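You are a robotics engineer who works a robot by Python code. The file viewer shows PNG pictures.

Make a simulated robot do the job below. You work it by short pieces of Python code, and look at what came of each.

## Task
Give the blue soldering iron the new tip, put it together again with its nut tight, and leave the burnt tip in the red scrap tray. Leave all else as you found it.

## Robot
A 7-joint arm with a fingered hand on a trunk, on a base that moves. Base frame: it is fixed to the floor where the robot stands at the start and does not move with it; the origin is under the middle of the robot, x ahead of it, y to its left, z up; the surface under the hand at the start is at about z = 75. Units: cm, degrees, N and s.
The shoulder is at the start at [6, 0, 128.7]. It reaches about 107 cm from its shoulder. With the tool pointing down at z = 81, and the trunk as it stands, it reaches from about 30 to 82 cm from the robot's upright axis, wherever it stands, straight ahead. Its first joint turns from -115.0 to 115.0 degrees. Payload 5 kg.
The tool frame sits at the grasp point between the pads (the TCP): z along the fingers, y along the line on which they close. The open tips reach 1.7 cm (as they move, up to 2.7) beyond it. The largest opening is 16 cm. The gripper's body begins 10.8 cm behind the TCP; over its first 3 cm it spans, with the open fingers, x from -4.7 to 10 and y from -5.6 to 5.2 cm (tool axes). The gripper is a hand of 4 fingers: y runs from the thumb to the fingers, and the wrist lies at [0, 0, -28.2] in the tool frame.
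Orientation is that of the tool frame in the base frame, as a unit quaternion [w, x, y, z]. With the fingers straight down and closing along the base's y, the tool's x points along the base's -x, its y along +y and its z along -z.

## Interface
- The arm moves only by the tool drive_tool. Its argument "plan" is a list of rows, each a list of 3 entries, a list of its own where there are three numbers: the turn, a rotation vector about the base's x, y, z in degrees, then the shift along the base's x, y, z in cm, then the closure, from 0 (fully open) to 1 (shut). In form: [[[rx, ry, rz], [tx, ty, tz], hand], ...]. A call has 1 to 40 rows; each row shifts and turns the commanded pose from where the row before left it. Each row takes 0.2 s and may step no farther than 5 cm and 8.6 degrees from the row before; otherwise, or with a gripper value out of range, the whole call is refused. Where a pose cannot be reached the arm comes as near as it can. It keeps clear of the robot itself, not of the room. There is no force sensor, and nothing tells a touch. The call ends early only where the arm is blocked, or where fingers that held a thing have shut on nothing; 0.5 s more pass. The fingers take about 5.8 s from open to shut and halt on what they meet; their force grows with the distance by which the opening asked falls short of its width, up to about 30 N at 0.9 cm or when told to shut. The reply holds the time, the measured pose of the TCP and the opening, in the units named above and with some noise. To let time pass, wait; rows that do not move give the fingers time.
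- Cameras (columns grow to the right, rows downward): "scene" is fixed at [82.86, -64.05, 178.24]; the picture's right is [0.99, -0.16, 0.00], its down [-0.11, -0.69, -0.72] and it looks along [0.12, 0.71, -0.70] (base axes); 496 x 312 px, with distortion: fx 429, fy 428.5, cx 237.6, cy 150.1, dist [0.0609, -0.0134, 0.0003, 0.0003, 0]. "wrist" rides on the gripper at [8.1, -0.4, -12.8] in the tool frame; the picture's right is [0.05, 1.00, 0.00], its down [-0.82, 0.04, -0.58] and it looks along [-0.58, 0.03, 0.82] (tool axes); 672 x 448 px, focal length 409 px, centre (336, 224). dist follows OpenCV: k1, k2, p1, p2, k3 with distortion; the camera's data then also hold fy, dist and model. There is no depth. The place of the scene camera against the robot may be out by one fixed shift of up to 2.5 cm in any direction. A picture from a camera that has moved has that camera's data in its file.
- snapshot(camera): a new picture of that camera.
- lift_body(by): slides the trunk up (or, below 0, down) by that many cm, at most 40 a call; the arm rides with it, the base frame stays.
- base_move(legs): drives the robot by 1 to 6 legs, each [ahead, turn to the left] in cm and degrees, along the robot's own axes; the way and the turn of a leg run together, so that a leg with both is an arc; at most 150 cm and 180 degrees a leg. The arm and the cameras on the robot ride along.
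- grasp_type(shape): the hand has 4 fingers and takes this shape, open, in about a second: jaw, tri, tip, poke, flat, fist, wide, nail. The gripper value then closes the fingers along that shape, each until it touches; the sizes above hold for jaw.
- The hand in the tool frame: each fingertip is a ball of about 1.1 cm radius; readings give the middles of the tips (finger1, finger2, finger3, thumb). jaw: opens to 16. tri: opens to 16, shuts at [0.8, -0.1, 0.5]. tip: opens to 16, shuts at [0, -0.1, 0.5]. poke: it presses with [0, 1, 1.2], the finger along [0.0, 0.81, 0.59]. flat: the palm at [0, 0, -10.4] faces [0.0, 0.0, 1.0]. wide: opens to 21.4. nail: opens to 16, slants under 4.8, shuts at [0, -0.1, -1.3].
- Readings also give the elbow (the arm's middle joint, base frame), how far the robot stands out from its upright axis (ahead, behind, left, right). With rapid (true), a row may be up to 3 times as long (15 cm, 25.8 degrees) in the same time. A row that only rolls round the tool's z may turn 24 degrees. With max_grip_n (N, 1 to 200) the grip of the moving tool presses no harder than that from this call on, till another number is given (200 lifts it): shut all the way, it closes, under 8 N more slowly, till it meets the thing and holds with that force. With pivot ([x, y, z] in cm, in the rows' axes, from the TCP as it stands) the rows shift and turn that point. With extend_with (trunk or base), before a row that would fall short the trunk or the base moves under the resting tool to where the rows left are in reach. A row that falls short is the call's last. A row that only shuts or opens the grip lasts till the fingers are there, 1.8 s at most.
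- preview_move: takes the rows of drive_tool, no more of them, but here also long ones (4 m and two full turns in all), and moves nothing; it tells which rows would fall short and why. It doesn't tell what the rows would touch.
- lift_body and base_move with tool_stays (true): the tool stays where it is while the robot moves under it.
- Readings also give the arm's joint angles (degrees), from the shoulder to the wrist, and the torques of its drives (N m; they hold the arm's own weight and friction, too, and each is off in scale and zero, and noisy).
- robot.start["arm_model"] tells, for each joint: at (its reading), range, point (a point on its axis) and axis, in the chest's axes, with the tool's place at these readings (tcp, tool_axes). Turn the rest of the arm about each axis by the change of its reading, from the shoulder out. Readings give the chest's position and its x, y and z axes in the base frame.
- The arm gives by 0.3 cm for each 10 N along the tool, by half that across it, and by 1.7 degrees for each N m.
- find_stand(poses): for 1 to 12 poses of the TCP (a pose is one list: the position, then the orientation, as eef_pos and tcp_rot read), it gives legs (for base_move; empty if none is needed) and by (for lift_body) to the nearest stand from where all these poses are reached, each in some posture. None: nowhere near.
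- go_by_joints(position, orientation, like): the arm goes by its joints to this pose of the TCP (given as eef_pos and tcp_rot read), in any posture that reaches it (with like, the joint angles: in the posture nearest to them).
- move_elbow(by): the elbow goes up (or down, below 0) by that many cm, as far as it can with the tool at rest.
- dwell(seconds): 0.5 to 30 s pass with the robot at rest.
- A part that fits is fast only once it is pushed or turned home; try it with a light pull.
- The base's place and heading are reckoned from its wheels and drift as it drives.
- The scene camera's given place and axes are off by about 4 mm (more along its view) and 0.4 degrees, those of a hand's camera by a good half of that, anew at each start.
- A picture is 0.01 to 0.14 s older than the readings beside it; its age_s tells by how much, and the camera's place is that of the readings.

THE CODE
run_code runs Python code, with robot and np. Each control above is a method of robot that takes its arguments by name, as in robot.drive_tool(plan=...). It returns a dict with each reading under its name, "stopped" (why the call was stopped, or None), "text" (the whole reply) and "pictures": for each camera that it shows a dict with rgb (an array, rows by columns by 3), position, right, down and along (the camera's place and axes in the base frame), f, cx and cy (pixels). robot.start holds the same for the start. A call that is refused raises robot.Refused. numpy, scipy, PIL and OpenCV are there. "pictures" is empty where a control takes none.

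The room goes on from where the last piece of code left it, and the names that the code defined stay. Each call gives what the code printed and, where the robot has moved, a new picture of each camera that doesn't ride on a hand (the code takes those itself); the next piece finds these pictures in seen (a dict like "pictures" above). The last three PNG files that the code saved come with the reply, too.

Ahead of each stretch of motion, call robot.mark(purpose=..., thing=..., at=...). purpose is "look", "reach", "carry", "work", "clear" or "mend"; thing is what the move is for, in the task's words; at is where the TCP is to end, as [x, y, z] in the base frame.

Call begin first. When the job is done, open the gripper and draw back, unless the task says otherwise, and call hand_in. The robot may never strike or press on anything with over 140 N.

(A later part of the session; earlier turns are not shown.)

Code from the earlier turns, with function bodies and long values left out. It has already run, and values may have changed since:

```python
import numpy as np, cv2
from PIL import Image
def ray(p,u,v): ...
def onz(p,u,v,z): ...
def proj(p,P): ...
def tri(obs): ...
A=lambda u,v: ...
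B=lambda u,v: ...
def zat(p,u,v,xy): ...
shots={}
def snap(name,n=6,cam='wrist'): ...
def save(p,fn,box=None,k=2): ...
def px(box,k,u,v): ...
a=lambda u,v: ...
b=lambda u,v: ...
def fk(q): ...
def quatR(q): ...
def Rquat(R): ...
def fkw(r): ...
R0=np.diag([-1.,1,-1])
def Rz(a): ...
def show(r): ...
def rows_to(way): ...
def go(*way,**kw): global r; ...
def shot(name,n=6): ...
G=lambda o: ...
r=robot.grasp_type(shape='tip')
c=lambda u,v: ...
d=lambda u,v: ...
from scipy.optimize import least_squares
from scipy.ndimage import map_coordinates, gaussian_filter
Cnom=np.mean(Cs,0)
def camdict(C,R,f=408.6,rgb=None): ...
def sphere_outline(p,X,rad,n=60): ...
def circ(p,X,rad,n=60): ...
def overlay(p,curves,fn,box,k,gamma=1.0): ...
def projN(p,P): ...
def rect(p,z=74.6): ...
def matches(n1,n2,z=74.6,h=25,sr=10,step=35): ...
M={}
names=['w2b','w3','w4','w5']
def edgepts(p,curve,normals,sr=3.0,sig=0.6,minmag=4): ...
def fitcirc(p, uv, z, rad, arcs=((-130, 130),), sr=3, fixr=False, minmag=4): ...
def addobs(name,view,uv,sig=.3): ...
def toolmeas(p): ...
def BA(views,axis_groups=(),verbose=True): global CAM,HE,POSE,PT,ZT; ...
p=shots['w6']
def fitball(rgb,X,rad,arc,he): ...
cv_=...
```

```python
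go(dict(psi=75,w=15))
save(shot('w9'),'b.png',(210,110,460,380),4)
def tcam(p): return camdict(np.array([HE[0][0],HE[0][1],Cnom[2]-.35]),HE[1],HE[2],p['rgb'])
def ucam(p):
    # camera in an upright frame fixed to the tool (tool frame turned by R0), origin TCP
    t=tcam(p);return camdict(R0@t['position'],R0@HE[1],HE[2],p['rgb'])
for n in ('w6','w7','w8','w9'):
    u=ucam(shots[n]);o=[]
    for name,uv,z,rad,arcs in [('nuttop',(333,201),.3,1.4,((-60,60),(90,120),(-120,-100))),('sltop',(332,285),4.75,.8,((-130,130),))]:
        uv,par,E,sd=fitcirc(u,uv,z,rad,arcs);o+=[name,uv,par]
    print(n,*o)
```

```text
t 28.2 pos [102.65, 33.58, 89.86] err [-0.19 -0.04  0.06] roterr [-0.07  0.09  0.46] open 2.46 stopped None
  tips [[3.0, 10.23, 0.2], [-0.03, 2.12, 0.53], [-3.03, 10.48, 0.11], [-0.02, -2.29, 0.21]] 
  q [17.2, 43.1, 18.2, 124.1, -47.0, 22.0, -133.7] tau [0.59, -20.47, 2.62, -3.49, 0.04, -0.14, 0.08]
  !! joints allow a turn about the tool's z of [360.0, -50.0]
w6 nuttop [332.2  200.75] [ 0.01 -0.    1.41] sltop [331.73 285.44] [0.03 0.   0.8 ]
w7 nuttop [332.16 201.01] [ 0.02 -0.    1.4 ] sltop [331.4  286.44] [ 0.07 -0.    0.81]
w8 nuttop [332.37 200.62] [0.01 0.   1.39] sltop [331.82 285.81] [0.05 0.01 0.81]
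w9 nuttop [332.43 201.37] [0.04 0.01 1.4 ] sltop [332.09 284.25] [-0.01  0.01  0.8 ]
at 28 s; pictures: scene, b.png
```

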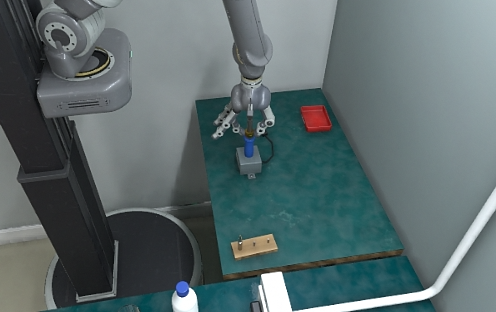

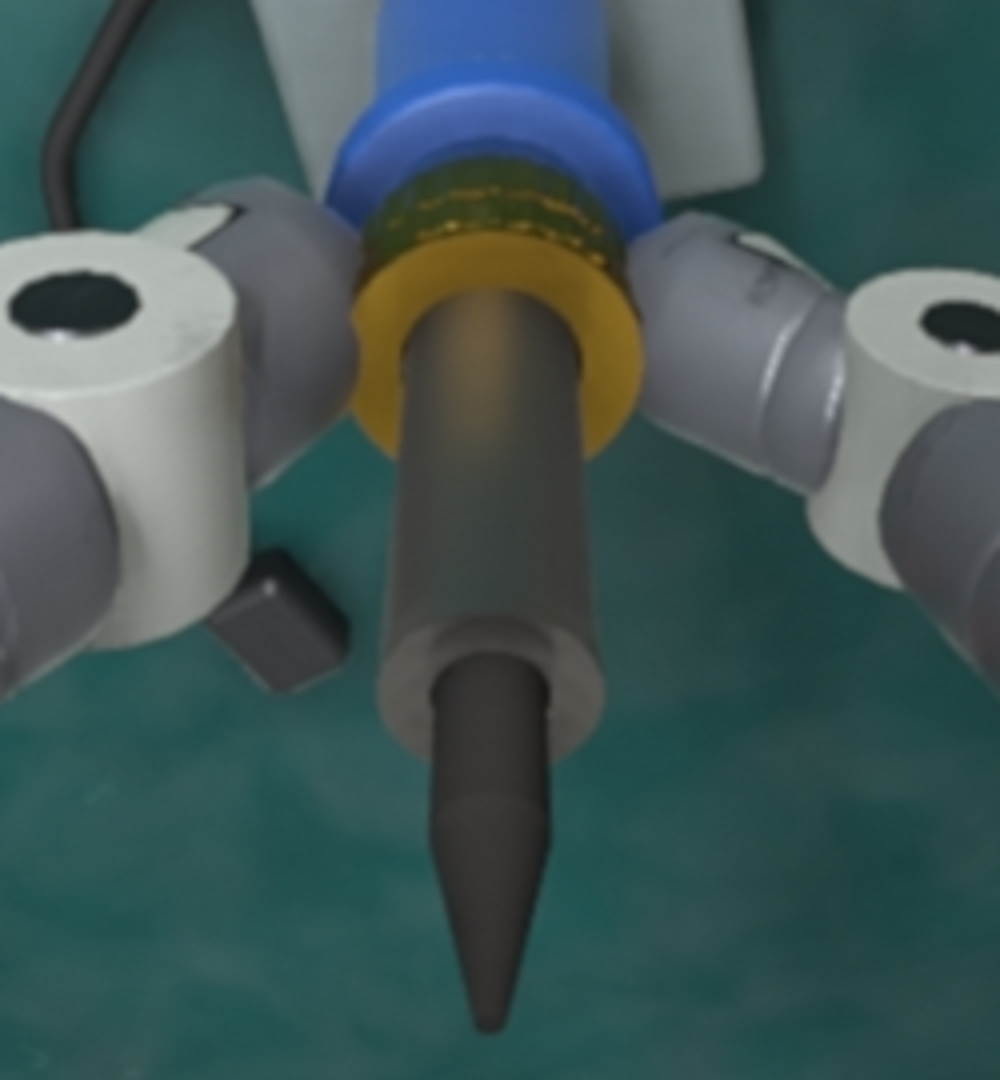

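```python
go(dict(d=[-0.05,0,0.35],n=2))
save(shot('w10'),'b.png',(210,110,460,380),4)
def meas(n):
    u=ucam(shots[n]);o=[]
    for name,uv,z,rad,arcs in [('nuttop',(333,201),.3,1.4,((-60,60),(90,120),(-120,-100))),('sltop',(332,281),4.75,.8,((-130,130),))]:
        uv,par,E,sd=fitcirc(u,uv,z,rad,arcs,sr=6);o+=[name,uv,par]
    print(n,*o)
meas('w9');meas('w10')
```

```text
t 28.7 pos [102.83, 33.59, 89.96] err [ 0.04 -0.03 -0.19] roterr [ 0.11  0.23 -0.11] open 2.45 stopped None
  tips [[3.0, 10.23, 0.2], [-0.03, 2.12, 0.53], [-3.03, 10.48, 0.11], [-0.02, -2.29, 0.21]] 
  q [17.3, 43.0, 18.4, 124.1, -46.8, 22.1, -133.5] tau [1.35, -24.19, 3.1, -4.6, 0.13, -0.03, -0.12]
  !! joints allow a turn about the tool's z of [360.0, -50.0]
w9 nuttop [332.44 201.37] [0.04 0.01 1.4 ] sltop [332.09 284.25] [-0.01  0.01  0.8 ]
w10 nuttop [332.36 200.28] [-0.01  0.    1.39] sltop [332.16 282.62] [-0.07  0.01  0.79]
at 29 s; pictures: scene, b.png
```

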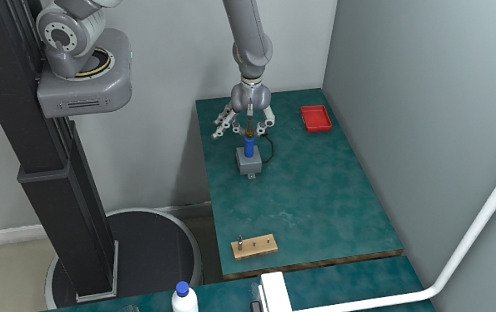

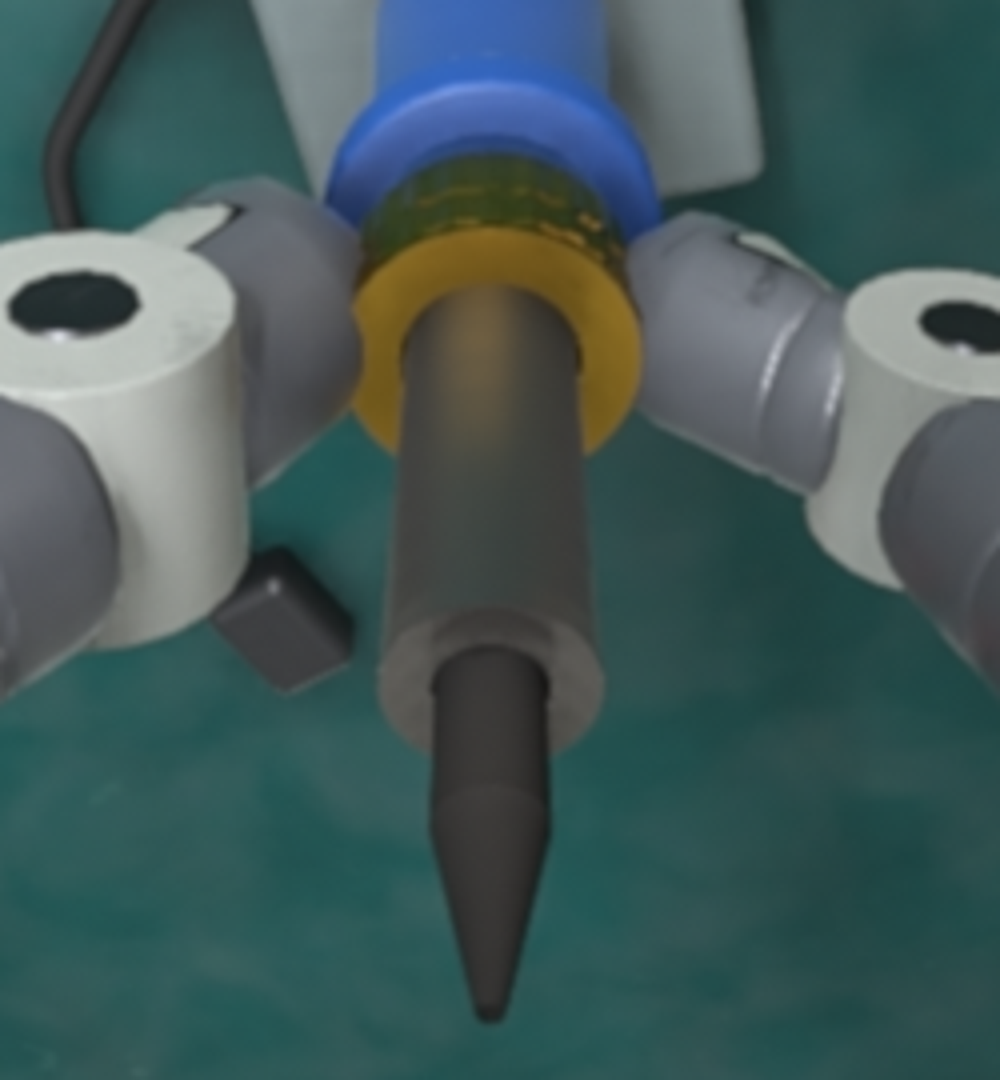

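```python
go(dict(d=[0,0,-0.25],g=G(4.5)),dict(n=1))
go(dict(psi=-285,w=22.5))
shot('w11');meas('w11')
go(dict(g=1.0))
go(dict(psi=-278,d=[0,0,0.3]),dict(psi=-105,w=16))
shot('w12');meas('w12')
save(shots['w11'],'a.png',(210,110,460,380),4);save(shots['w12'],'b.png',(210,110,460,380),4)
```

```text
t 29.6 pos [102.68, 33.7, 89.87] err [-0.11  0.08 -0.03] roterr [ 0.02  0.16 -0.11] open 3.62 stopped None
  tips [[2.96, 10.6, 0.02], [0.0, 2.8, 0.63], [-2.99, 10.74, -0.06], [-0.07, -3.05, 0.45]] 
  q [16.9, 43.0, 18.1, 124.2, -46.9, 21.6, -133.0] tau [0.4, -21.49, 2.24, -3.72, 0.03, -0.11, 0.07]
  !! joints allow a turn about the tool's z of [360.0, -50.0]
t 33.4 pos [102.9, 33.48, 89.86] err [ 0.11 -0.14 -0.04] roterr [ 0.32 -0.04 -0.27] open 4.56 stopped None
  tips [[3.0, 12.46, -1.52], [0.0, 3.23, 0.56], [-2.98, 12.51, -1.47], [0.02, -3.51, 0.36]] 
  q [-44.5, 58.5, -50.7, 124.2, 66.3, 49.5, 119.7] tau [1.45, -19.91, -8.14, -2.47, -0.14, -0.19, 0.09]
  !! joints allow a turn about the tool's z of [60.0, -360.0]
w11 nuttop [333.09 199.13] [-0.06  0.03  1.4 ] sltop [332.91 281.16] [-0.13  0.03  0.79]
t 35.3 pos [102.84, 33.63, 89.89] err [ 0.05  0.01 -0.01] roterr [ 0.16 -0.02  0.05] open 2.46 stopped None
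  tips [[3.0, 11.05, -0.43], [0.04, 2.08, 0.5], [-2.97, 11.14, -0.41], [-0.06, -2.35, 0.28]] 
  q [-44.5, 58.5, -50.6, 124.2, 66.3, 49.4, 119.4] tau [1.42, -19.63, -9.27, -3.07, -0.08, -0.01, -0.03]
  !! joints allow a turn about the tool's z of [60.0, -360.0]
t 38.1 pos [102.8, 33.65, 90.03] err [ 0.01  0.03 -0.17] roterr [-0.32  0.04  0.3 ] open 2.46 stopped None
  tips [[3.08, 9.78, 0.31], [0.04, 2.08, 0.5], [-2.99, 9.94, 0.36], [-0.06, -2.35, 0.28]] 
  q [-12.5, 42.2, -14.0, 124.2, 27.6, 19.7, -18.9] tau [0.85, -24.33, -2.7, -6.15, 0.13, -0.46, 0.0]
  !! joints allow a turn about the tool's z of [240.0, -230.0]
w12 nuttop [332.22 199.15] [-0.06 -0.01  1.4 ] sltop [331.57 280.66] [-0.15 -0.01  0.79]
at 38 s; pictures: scene, a.png, b.png
```

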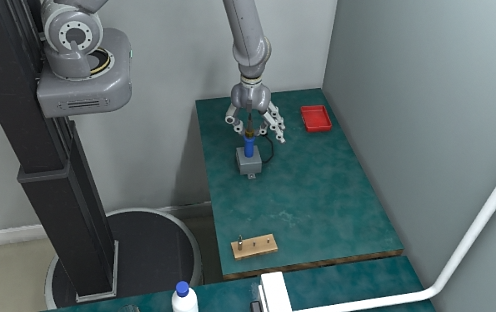

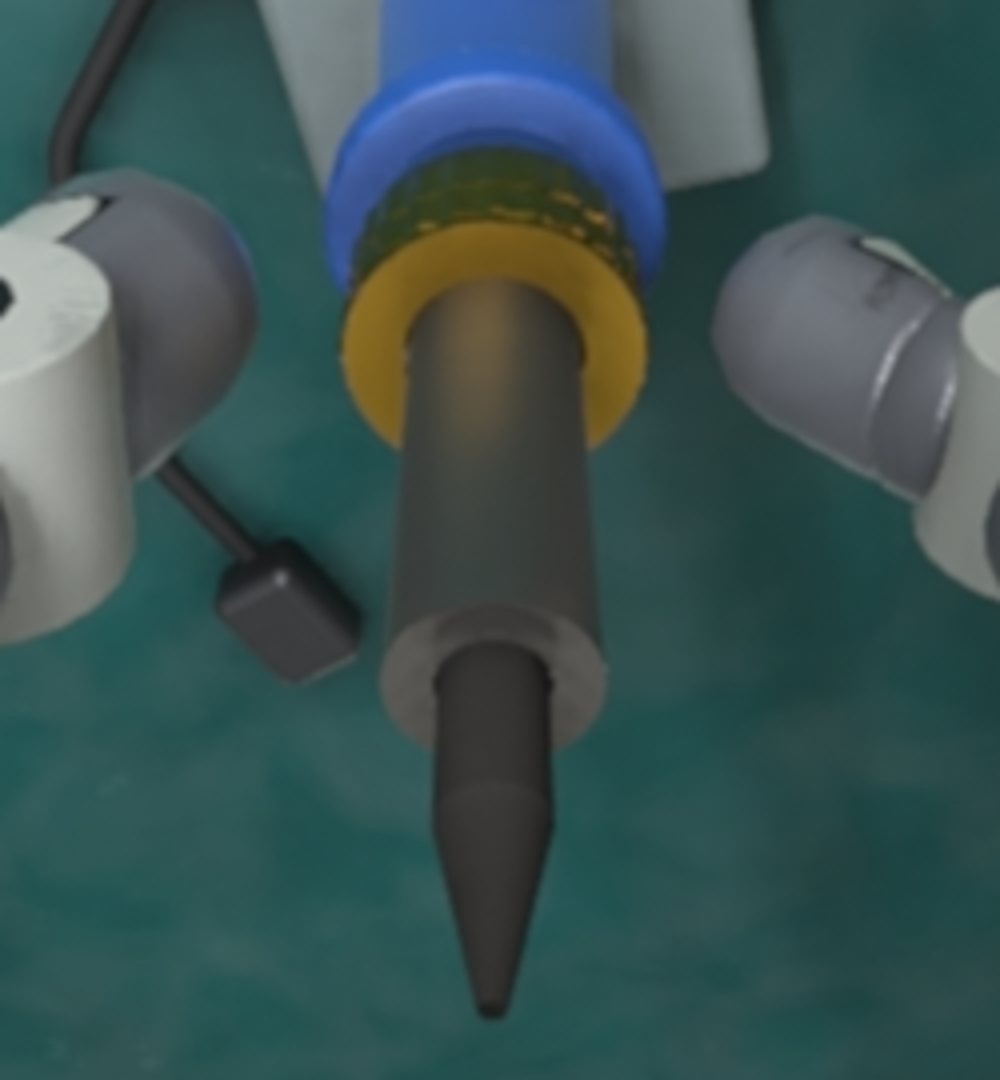

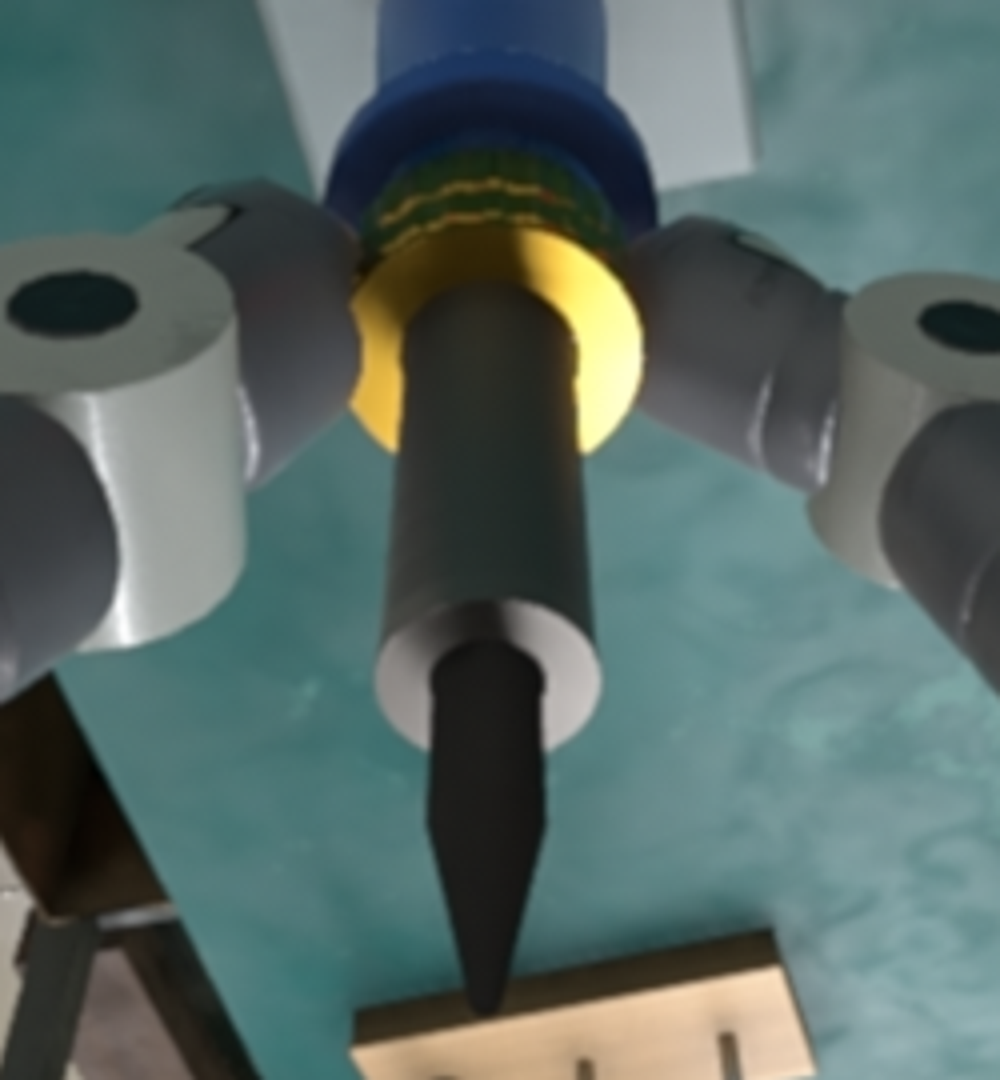

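```python
go(dict(psi=-98,d=[0,0,0.05]),dict(psi=75,w=16))
shot('w13');meas('w13')
save(shots['w13'],'b.png',(210,110,460,380),4)
```

```text
t 41.2 pos [102.82, 33.68, 90.07] err [ 0.03  0.06 -0.18] roterr [0.09 0.07 0.05] open 2.46 stopped None
  tips [[3.08, 9.78, 0.31], [0.04, 2.08, 0.5], [-2.99, 9.94, 0.36], [-0.06, -2.35, 0.28]] 
  q [16.3, 42.6, 17.2, 124.2, -43.7, 21.4, -136.1] tau [0.51, -22.82, 2.5, -4.88, 0.06, -0.22, -0.17]
  !! joints allow a turn about the tool's z of [360.0, -50.0]
w13 nuttop [332.59 199.25] [-0.05  0.01  1.39] sltop [332.24 278.98] [-0.21  0.01  0.79]
at 41 s; pictures: scene, b.png
```

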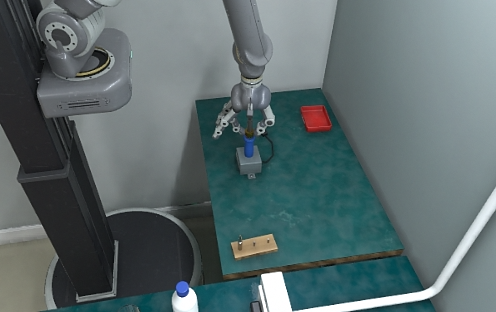

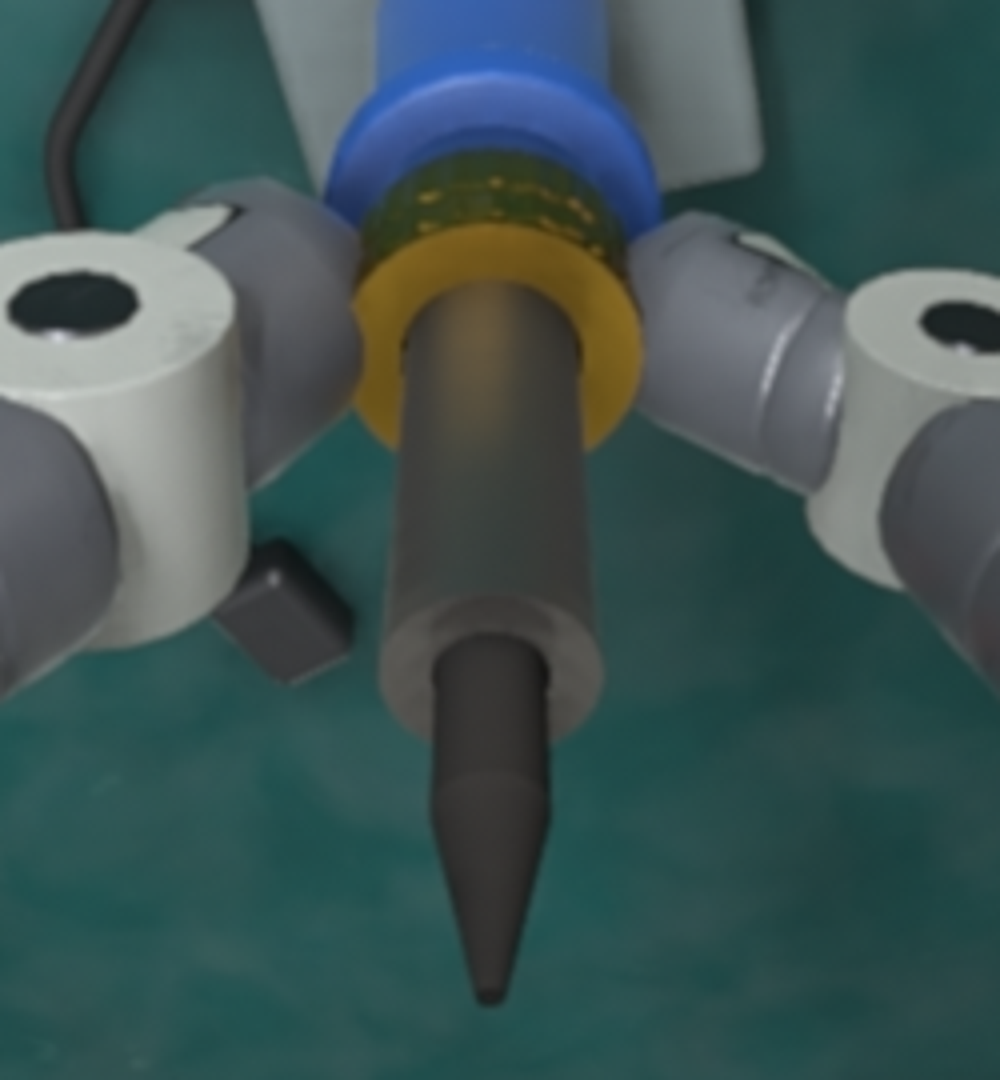

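```python
go(dict(P=[102.77,33.63,89.95],g=G(4.5)),dict(n=1),dict(psi=-285,w=22.5))
shot('w14');meas('w14')
go(dict(g=1.0))
go(dict(psi=-278,d=[0,0,0.35]),dict(psi=-105,w=16))
shot('w15');meas('w15')
save(shots['w14'],'a.png',(210,110,460,380),4);save(shots['w15'],'b.png',(210,110,460,380),4)
```

```text
t 45.2 pos [102.81, 33.63, 89.99] err [0.04 0.   0.04] roterr [ 0.02  0.16 -0.69] open 4.63 stopped None
  tips [[3.01, 12.37, -1.47], [-0.01, 3.23, 0.57], [-2.95, 12.57, -1.53], [0.03, -3.42, 0.4]] 
  q [-44.7, 58.5, -50.7, 124.2, 66.1, 49.2, 120.5] tau [0.39, -19.95, -8.22, -2.6, -0.12, -0.11, -0.01]
  !! joints allow a turn about the tool's z of [60.0, -360.0]
w14 nuttop [332.18 201.25] [ 0.03 -0.    1.41] sltop [331.79 281.28] [-0.13 -0.    0.79]
t 46.9 pos [102.75, 33.62, 89.79] err [-0.02 -0.01 -0.16] roterr [ 0.02  0.16 -0.11] open 2.35 stopped None
  tips [[2.95, 11.3, -0.61], [0.02, 1.98, 0.65], [-3.02, 11.32, -0.66], [0.03, -2.33, 0.26]] 
  q [-44.6, 58.5, -50.6, 124.1, 65.9, 49.1, 120.2] tau [0.93, -19.9, -8.93, -3.15, 0.05, -0.1, 0.07]
  !! joints allow a turn about the tool's z of [60.0, -360.0]
t 49.7 pos [102.81, 33.55, 89.99] err [ 0.04 -0.08 -0.31] roterr [-0.09 -0.07  0.46] open 2.37 stopped None
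  tips [[2.96, 9.9, 0.34], [0.02, 1.98, 0.65], [-3.02, 9.83, 0.26], [0.03, -2.33, 0.26]] 
  q [-12.6, 42.1, -14.2, 124.4, 28.7, 19.6, -19.9] tau [0.15, -25.89, -2.4, -6.26, 0.24, -0.32, 0.01]
  !! joints allow a turn about the tool's z of [240.0, -230.0]
w15 nuttop [330.9  199.76] [-0.03 -0.05  1.41] sltop [330.26 279.26] [-0.2  -0.05  0.78]
at 50 s; pictures: scene, a.png, b.png
```

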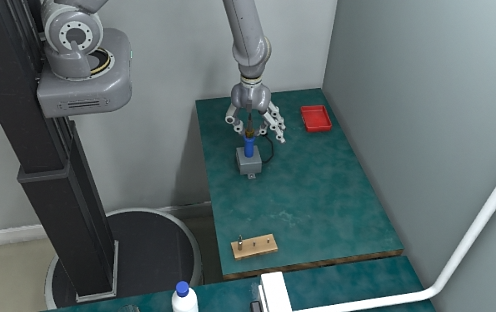

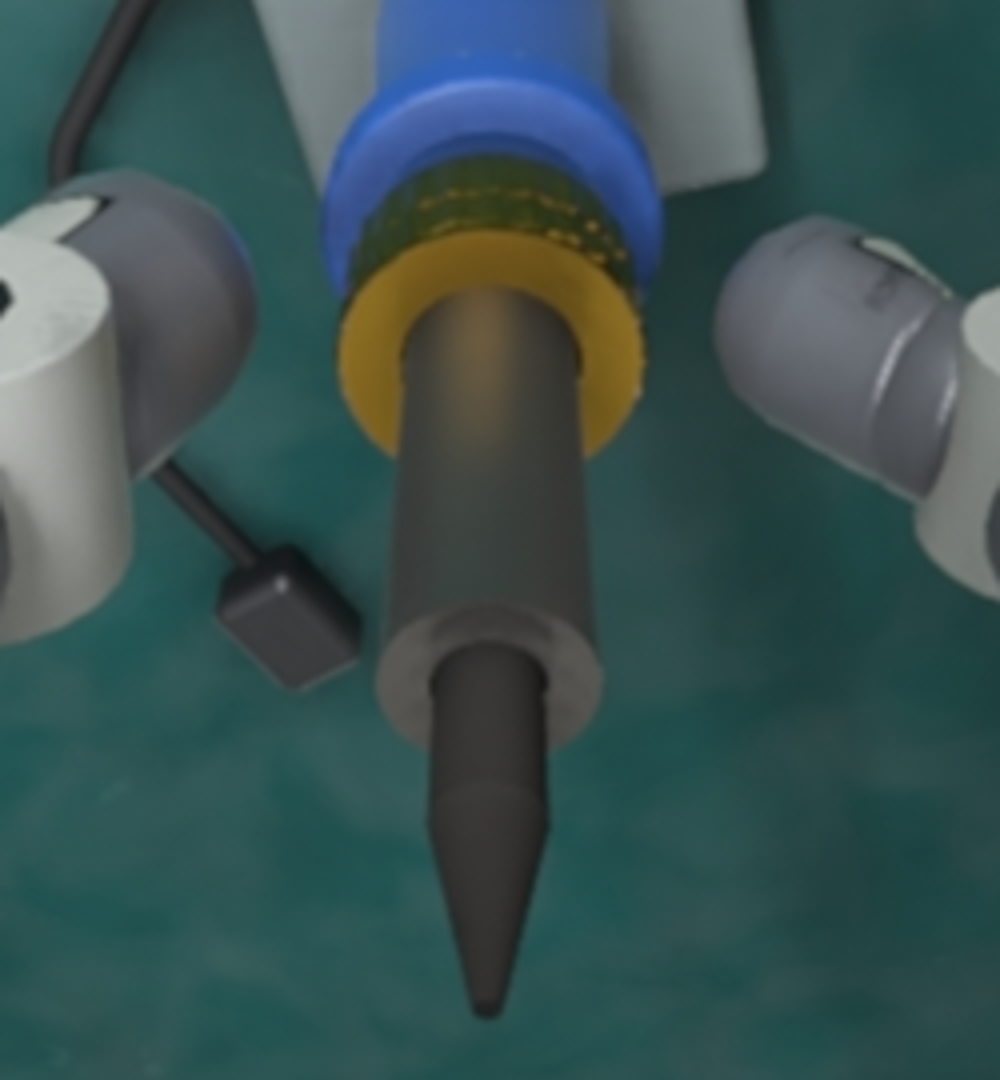

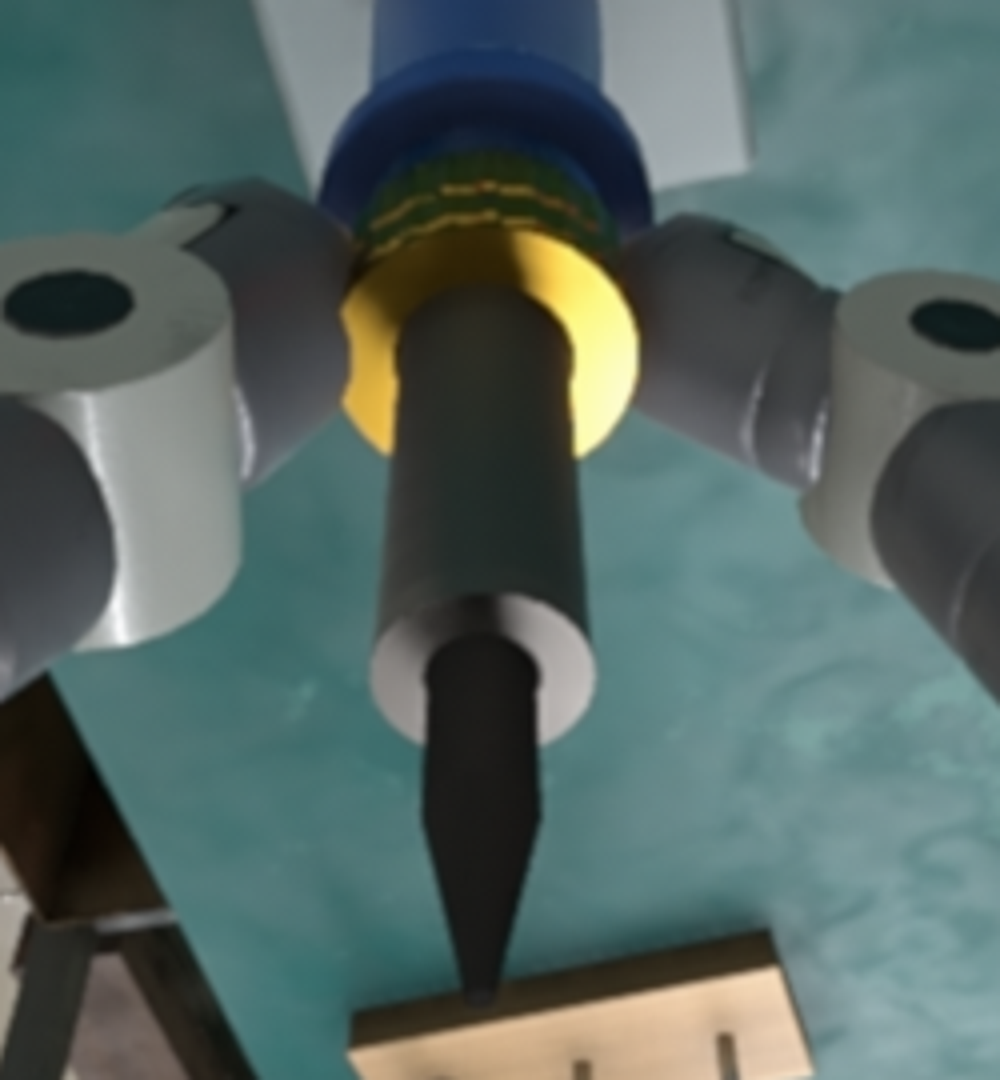

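```python
go(dict(psi=75,w=16))
shot('w16');meas('w16')
save(shots['w16'],'b.png',(210,110,460,380),4)
```

```text
t 52.6 pos [102.68, 33.56, 90.11] err [-0.09 -0.07 -0.19] roterr [0.04 0.32 0.14] open 2.36 stopped None
  tips [[2.96, 9.9, 0.34], [0.02, 1.98, 0.65], [-3.02, 9.83, 0.26], [0.03, -2.33, 0.26]] 
  q [17.2, 43.0, 18.2, 124.1, -46.2, 22.0, -134.2] tau [1.28, -23.53, 3.5, -4.72, -0.06, -0.01, -0.17]
  !! joints allow a turn about the tool's z of [360.0, -50.0]
w16 nuttop [331.12 199.9 ] [-0.02 -0.05  1.4 ] sltop [330.56 277.53] [-0.27 -0.04  0.78]
at 53 s; pictures: scene, b.png
```

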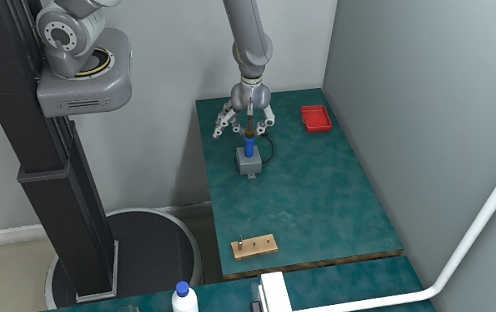

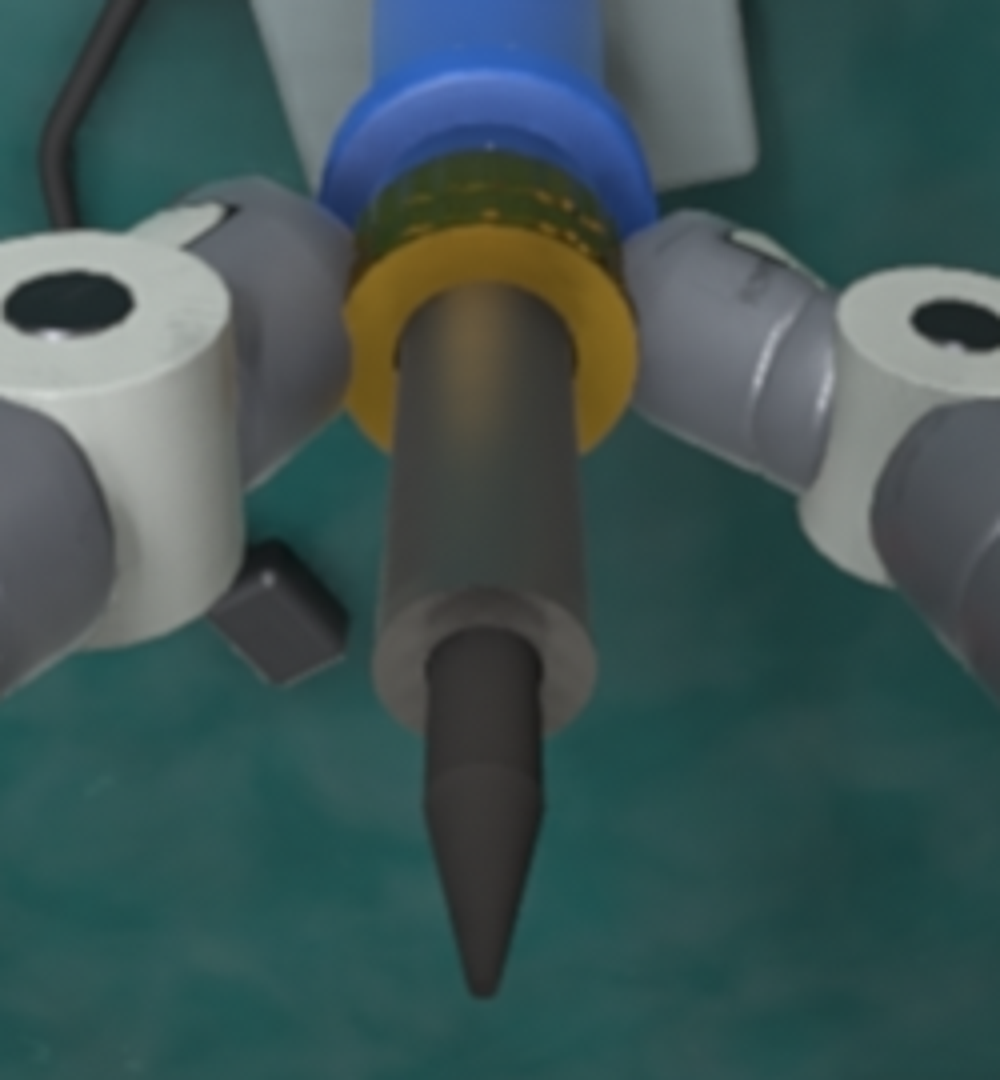

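```python
def slv(n):
    u=ucam(shots[n]);best=None
    for v0 in (264,270,276,282):
        try:
            uv,par,E,sd=fitcirc(u,(331.5,v0),4.75,.78,((-130,130),),sr=4)
            if len(E)>50 and .74<par[2]<.84 and (best is None or sd<best[1]): best=(uv,sd)
        except Exception as e: pass
    return best
go(dict(P=[102.77,33.63,90.05],g=G(4.5)),dict(n=1),dict(psi=-285,w=22.5))
shot('w17');meas('w17')
go(dict(g=1.0))
go(dict(psi=-278,d=[0,0,0.35]),dict(psi=-105,w=16))
shot('w18');print(slv('w18'))
save(shots['w18'],'a.png',(210,110,460,380),4)
if r['joint torques'][1]<-23:
    go(dict(psi=75,w=16))
    shot('w19');print(slv('w19'))
    save(shots['w19'],'b.png',(210,110,460,380),4)
```

```text
t 56.6 pos [102.68, 33.51, 90.06] err [-0.09 -0.12  0.01] roterr [ 0.18  0.14 -0.37] open 4.66 stopped None
  tips [[2.95, 11.57, -0.66], [-0.03, 3.28, 0.51], [-2.97, 12.42, -1.42], [0.02, -3.49, 0.45]] 
  q [-44.7, 58.7, -50.9, 124.2, 66.1, 49.6, 120.0] tau [0.79, -19.48, -8.44, -2.4, 0.06, -0.19, -0.04]
  !! joints allow a turn about the tool's z of [60.0, -360.0]
w17 nuttop [331.41 201.75] [ 0.06 -0.03  1.42] sltop [331.03 279.91] [-0.18 -0.03  0.79]
t 58.5 pos [102.64, 33.54, 89.81] err [-0.13 -0.09 -0.24] roterr [0.18 0.14 0.05] open 2.42 stopped None
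  tips [[3.0, 10.88, -0.21], [0.07, 2.04, 0.6], [-2.99, 10.51, -0.03], [0.05, -2.31, 0.26]] 
  q [-44.6, 58.7, -50.8, 124.2, 66.0, 49.6, 119.8] tau [0.46, -20.29, -9.24, -3.64, -0.04, -0.15, 0.04]
  !! joints allow a turn about the tool's z of [60.0, -360.0]
t 61.3 pos [102.81, 33.58, 90.15] err [ 0.04 -0.05 -0.25] roterr [-0.29 -0.37  0.37] open 2.25 stopped None
  tips [[2.98, 9.62, 0.34], [0.07, 2.04, 0.6], [-3.02, 10.18, 0.19], [0.05, -2.31, 0.26]] 
  q [-13.6, 42.0, -15.3, 124.7, 31.1, 19.8, -22.0] tau [0.45, -24.51, -2.88, -4.11, -0.05, 0.04, -0.1]
  !! joints allow a turn about the tool's z of [240.0, -230.0]
(array([330.72, 277.69]), np.float64(0.013167017720495276))
t 64.0 pos [102.67, 33.56, 90.18] err [-0.1  -0.07 -0.22] roterr [0.06 0.48 0.3 ] open 2.24 stopped None
  tips [[2.98, 9.62, 0.34], [0.07, 2.04, 0.6], [-3.02, 10.18, 0.19], [0.05, -2.31, 0.26]] 
  q [16.9, 42.6, 17.8, 124.2, -44.7, 22.0, -135.7] tau [0.77, -24.04, 3.82, -5.57, 0.05, -0.33, 0.0]
  !! joints allow a turn about the tool's z of [360.0, -50.0]
(array([330.54, 276.48]), np.float64(0.012086891820204167))
at 64 s; pictures: scene, a.png, b.png
```

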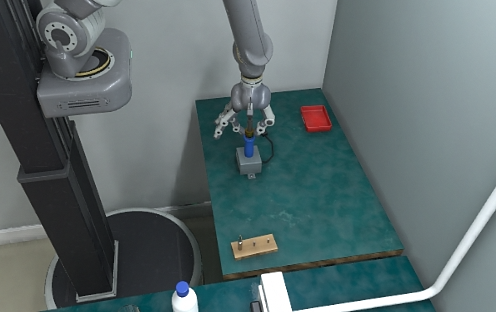

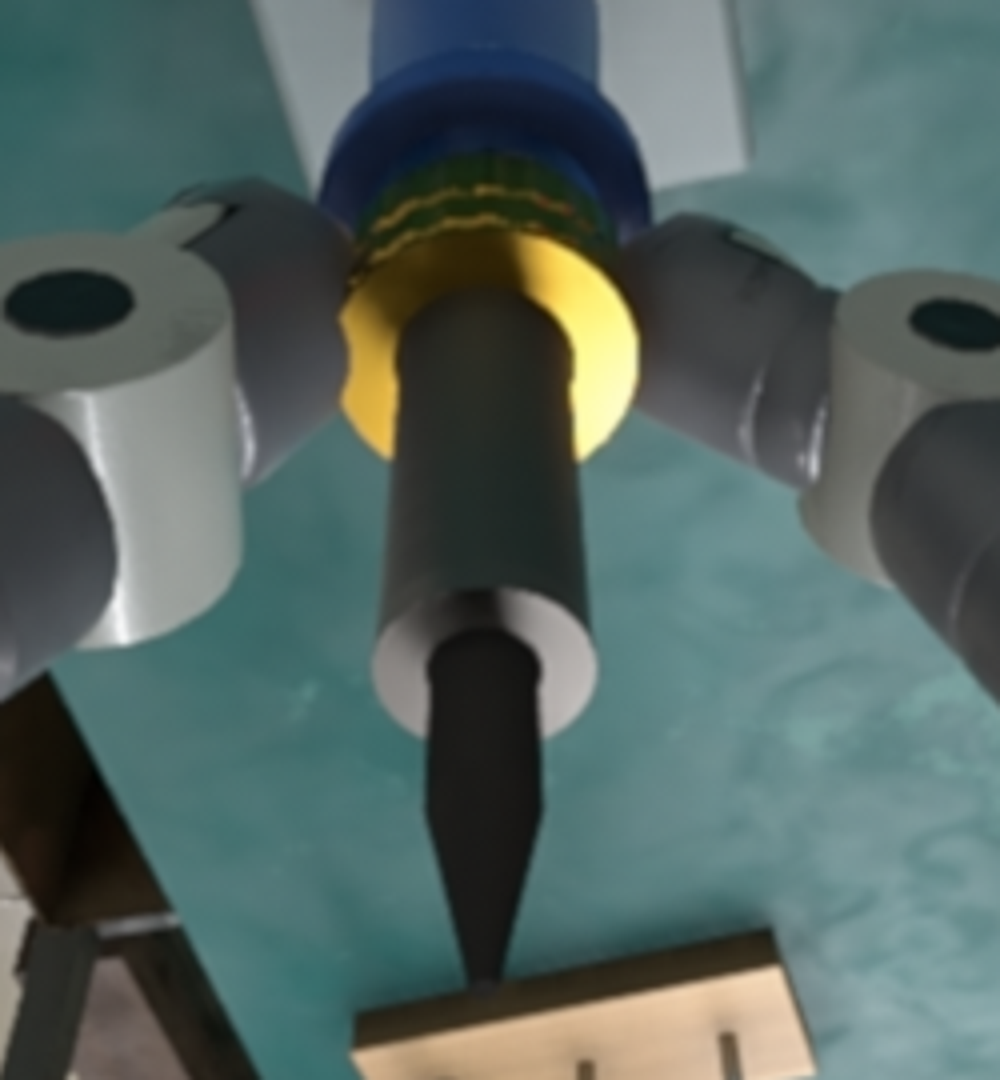

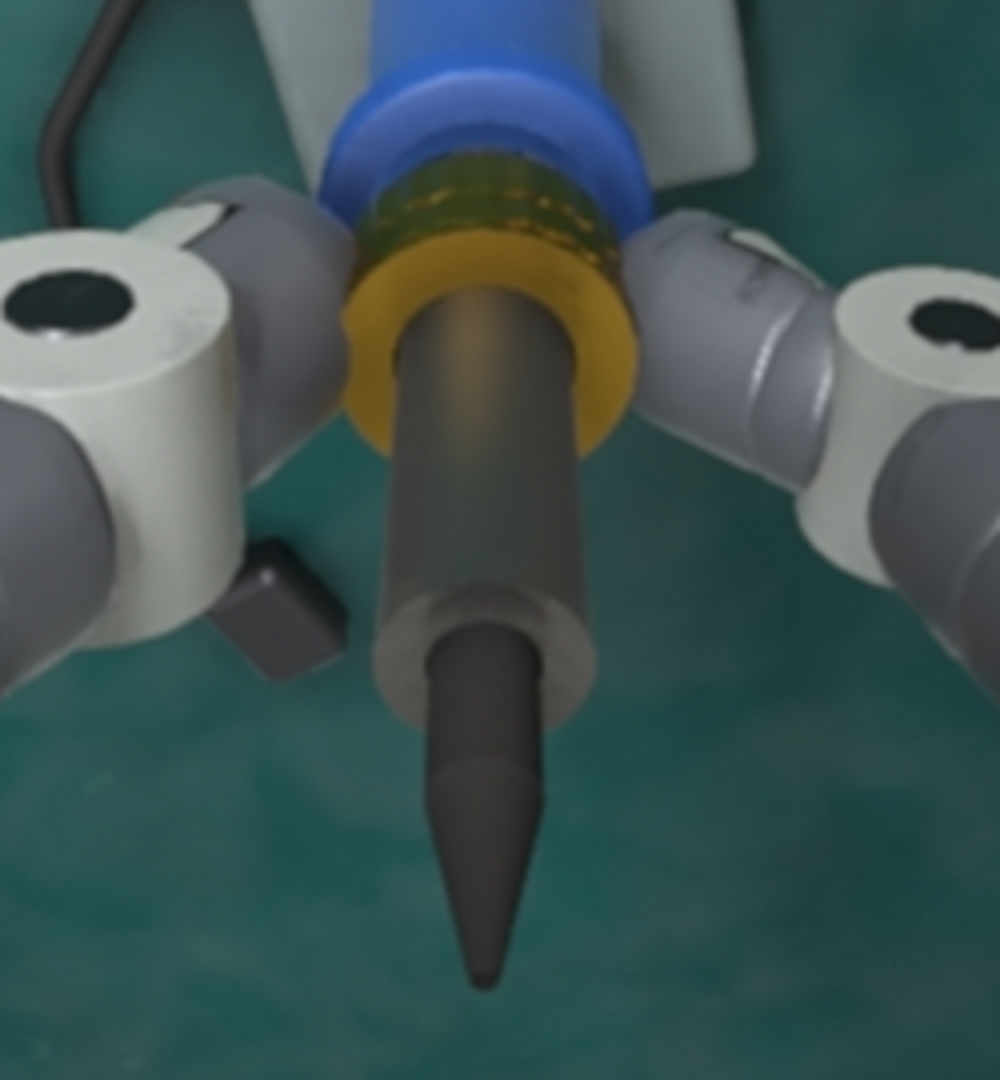

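```python
def rise(n):
    u=ucam(shots[n])
    uv,par,E,sd=fitcirc(u,(332,200.5),.3,1.4,((-60,60),(90,120),(-120,-100)),sr=4)
    s_=slv(n) if n not in('w6','w7','w9') else (fitcirc(u,(332,285),4.75,.8)[0],)
    im=shots[n]['rgb'].astype(float);c0=int(round(uv[0]))
    prof=gaussian_filter(im[118:140,c0-4:c0+5,0].mean(1),.7);g=np.gradient(prof);i=g.argmax()
    vf=118+i+.5*(g[i-1]-g[i+1])/(g[i-1]-2*g[i]+g[i+1])
    return uv[1],s_[0][1],vf
u=ucam(shots['w6']);ref=None
for n in ('w6','w7','w9','w10','w11','w13','w14','w16','w17','w19'):
    vn,vs,vf=rise(n)
    if ref is None:
        zf=least_squares(lambda z:proj(u,[-1.72,0,z[0]])[1]-vf,[-2]).x[0];zs=least_squares(lambda z:proj(u,[0,0,z[0]])[1]-vs,[4]).x[0];ref=1;print(zf,zs)
    f=least_squares(lambda x:[proj(u,[x[0]-1.72,0,zf+x[1]])[1]-vf,proj(u,[x[0],0,zs+x[1]])[1]-vs,proj(u,[x[0],0,x[2]+x[1]])[1]-vn],[0,0,0])
    print(n,np.array([vn,vs,vf]),'dx,dz,nut',f.x)
Image.fromarray(np.vstack([np.hstack([shots[n]['rgb'][118:178,292:372] for n in ns]) for ns in (('w7','w10'),('w13','w16'),('w17','w19'))])).resize((1120,1260),Image.BICUBIC).save('a.png')
```

```text
-2.1396936712379113 4.786089935995643
w6 [200.75 285.44 130.72] dx,dz,nut [ 0.   -0.    0.32]
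w7 [201.01 286.44 131.09] dx,dz,nut [-0.    0.04  0.3 ]
w9 [201.37 284.25 130.45] dx,dz,nut [ 0.02 -0.06  0.4 ]
w10 [200.28 282.62 129.89] dx,dz,nut [ 0.02 -0.14  0.39]
w11 [199.13 281.05 128.06] dx,dz,nut [-0.07 -0.11  0.42]
w13 [199.25 278.98 127.62] dx,dz,nut [-0.04 -0.22  0.5 ]
w14 [201.25 281.28 129.15] dx,dz,nut [ 0.01 -0.18  0.52]
w16 [199.9  277.53 127.04] dx,dz,nut [-0.04 -0.28  0.6 ]
w17 [201.75 279.91 128.24] dx,dz,nut [-0.02 -0.2   0.62]
w19 [200.85 276.48 126.91] dx,dz,nut [-0.02 -0.35  0.7 ]
at 64 s; pictures: a.png
```

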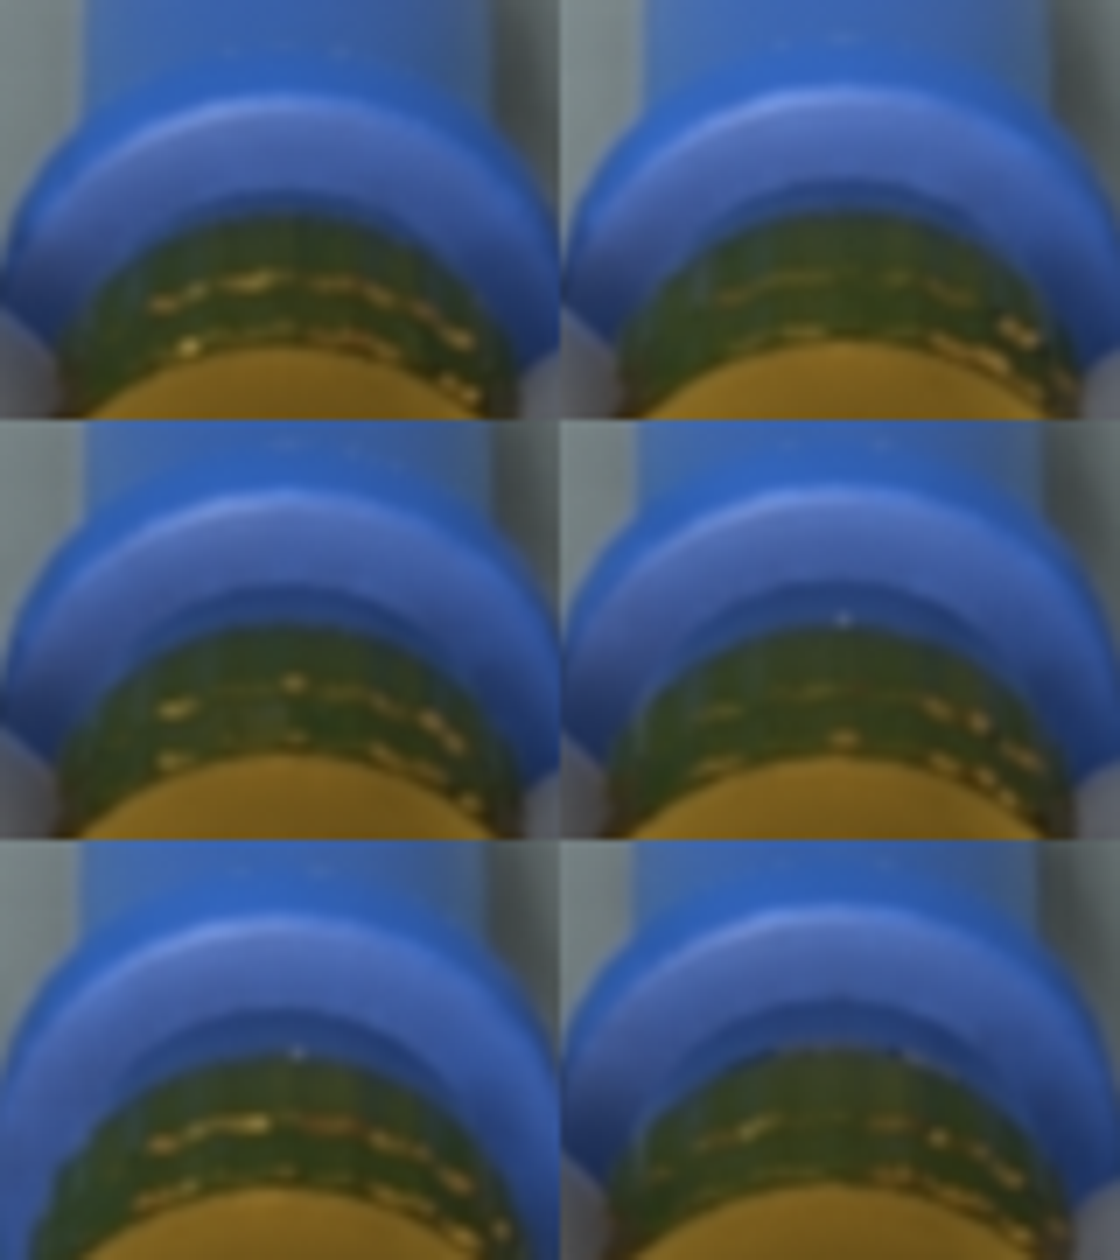

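```python
def nuth(n):
    vn,vs,vf=rise(n);u=ucam(shots[n])
    return least_squares(lambda x:[proj(u,[x[0]-1.72,0,zf+x[1]])[1]-vf,proj(u,[x[0],0,zs+x[1]])[1]-vs,proj(u,[x[0],0,x[2]+x[1]])[1]-vn],[0,0,0]).x
def unscrew(k):
    go(dict(P=[102.79,33.64,89.8+.1*(k-1)],g=G(4.5)),dict(n=1),dict(psi=-285,w=22.5))
    shot(f'u{k}a')
    go(dict(g=1.0))
    go(dict(psi=-278,d=[0,0,0.35]),dict(psi=-105,w=16))
    shot(f'u{k}b');print(slv(f'u{k}b'))
    save(shots[f'u{k}b'],'a.png',(210,110,460,380),4)
    if r['joint torques'][1]<-23:
        go(dict(psi=75,w=16))
        shot(f'u{k}c');print(slv(f'u{k}c'))
        save(shots[f'u{k}c'],'b.png',(210,110,460,380),4)
        try: print(nuth(f'u{k}a'),nuth(f'u{k}c'))
        except Exception as e: print(e)
unscrew(5)
```

```text
t 68.0 pos [102.83, 33.62, 90.13] err [ 0.04 -0.02 -0.07] roterr [ 0.07 -0.09 -0.37] open 4.58 stopped None
  tips [[2.94, 12.12, -1.17], [-0.1, 3.35, 0.5], [-2.87, 12.08, -1.18], [0.01, -3.56, 0.4]] 
  q [-45.4, 58.6, -51.6, 124.4, 65.9, 50.1, 120.2] tau [0.9, -20.25, -8.62, -2.56, 0.08, -0.19, -0.04]
  !! joints allow a turn about the tool's z of [60.0, -360.0]
t 69.9 pos [102.76, 33.67, 90.21] err [-0.03  0.03  0.01] roterr [0.   0.   0.05] open 2.43 stopped None
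  tips [[2.95, 10.91, -0.25], [0.06, 2.15, 0.44], [-2.97, 10.92, -0.24], [0.06, -2.37, 0.31]] 
  q [-45.3, 58.7, -51.4, 124.3, 65.9, 50.0, 119.9] tau [0.7, -20.63, -8.61, -2.1, -0.55, 0.06, 0.02]
  !! joints allow a turn about the tool's z of [60.0, -360.0]
t 72.8 pos [102.87, 33.66, 90.52] err [ 0.08  0.02 -0.03] roterr [-0.27 -0.21  0.46] open 2.4 stopped None
  tips [[3.01, 9.8, 0.46], [0.06, 2.15, 0.44], [-2.91, 9.81, 0.39], [0.06, -2.37, 0.31]] 
  q [-13.8, 41.6, -15.3, 124.6, 29.2, 20.3, -20.5] tau [0.61, -20.96, -2.85, -4.55, -0.05, -0.2, 0.02]
  !! joints allow a turn about the tool's z of [240.0, -230.0]
(array([332.79, 268.64]), np.float64(0.007693645989683858))
at 73 s; pictures: scene, a.png
```

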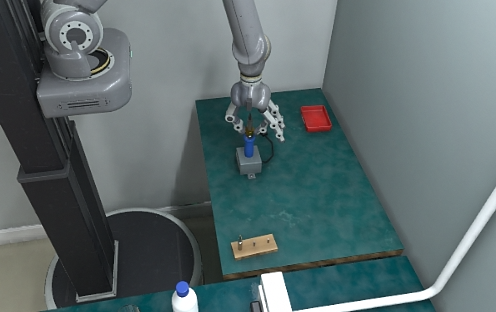

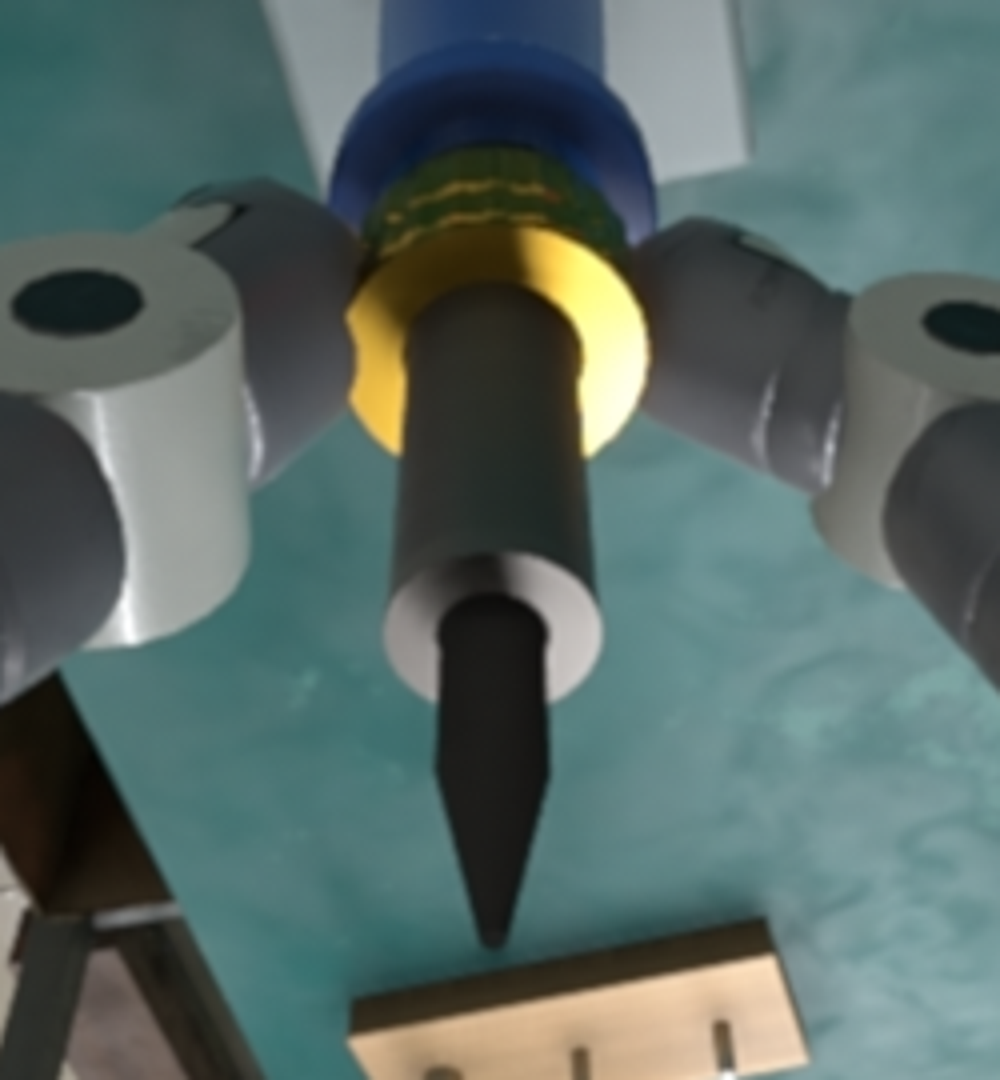

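```python
robot.mark(purpose="carry",thing="nut (set aside on the bench)",at=[101,17,76.5])
go(dict(P=[102.75,33.63,93.0],v=.6))
save(shot('n1'),'a.png',(210,60,460,330),4)
```

```text
t 74.2 pos [102.85, 33.66, 93.02] err [0.1  0.03 0.02] roterr [-0.25 -0.05  0.05] open 2.4 stopped None
  tips [[3.01, 9.8, 0.46], [0.06, 2.15, 0.44], [-2.91, 9.81, 0.39], [0.06, -2.37, 0.31]] 
  q [-16.2, 38.3, -18.1, 125.4, 26.5, 23.8, -19.2] tau [0.34, -21.17, -2.74, -4.13, -0.03, -0.15, -0.05]
  !! joints allow a turn about the tool's z of [240.0, -230.0]
at 74 s; pictures: scene, a.png
```

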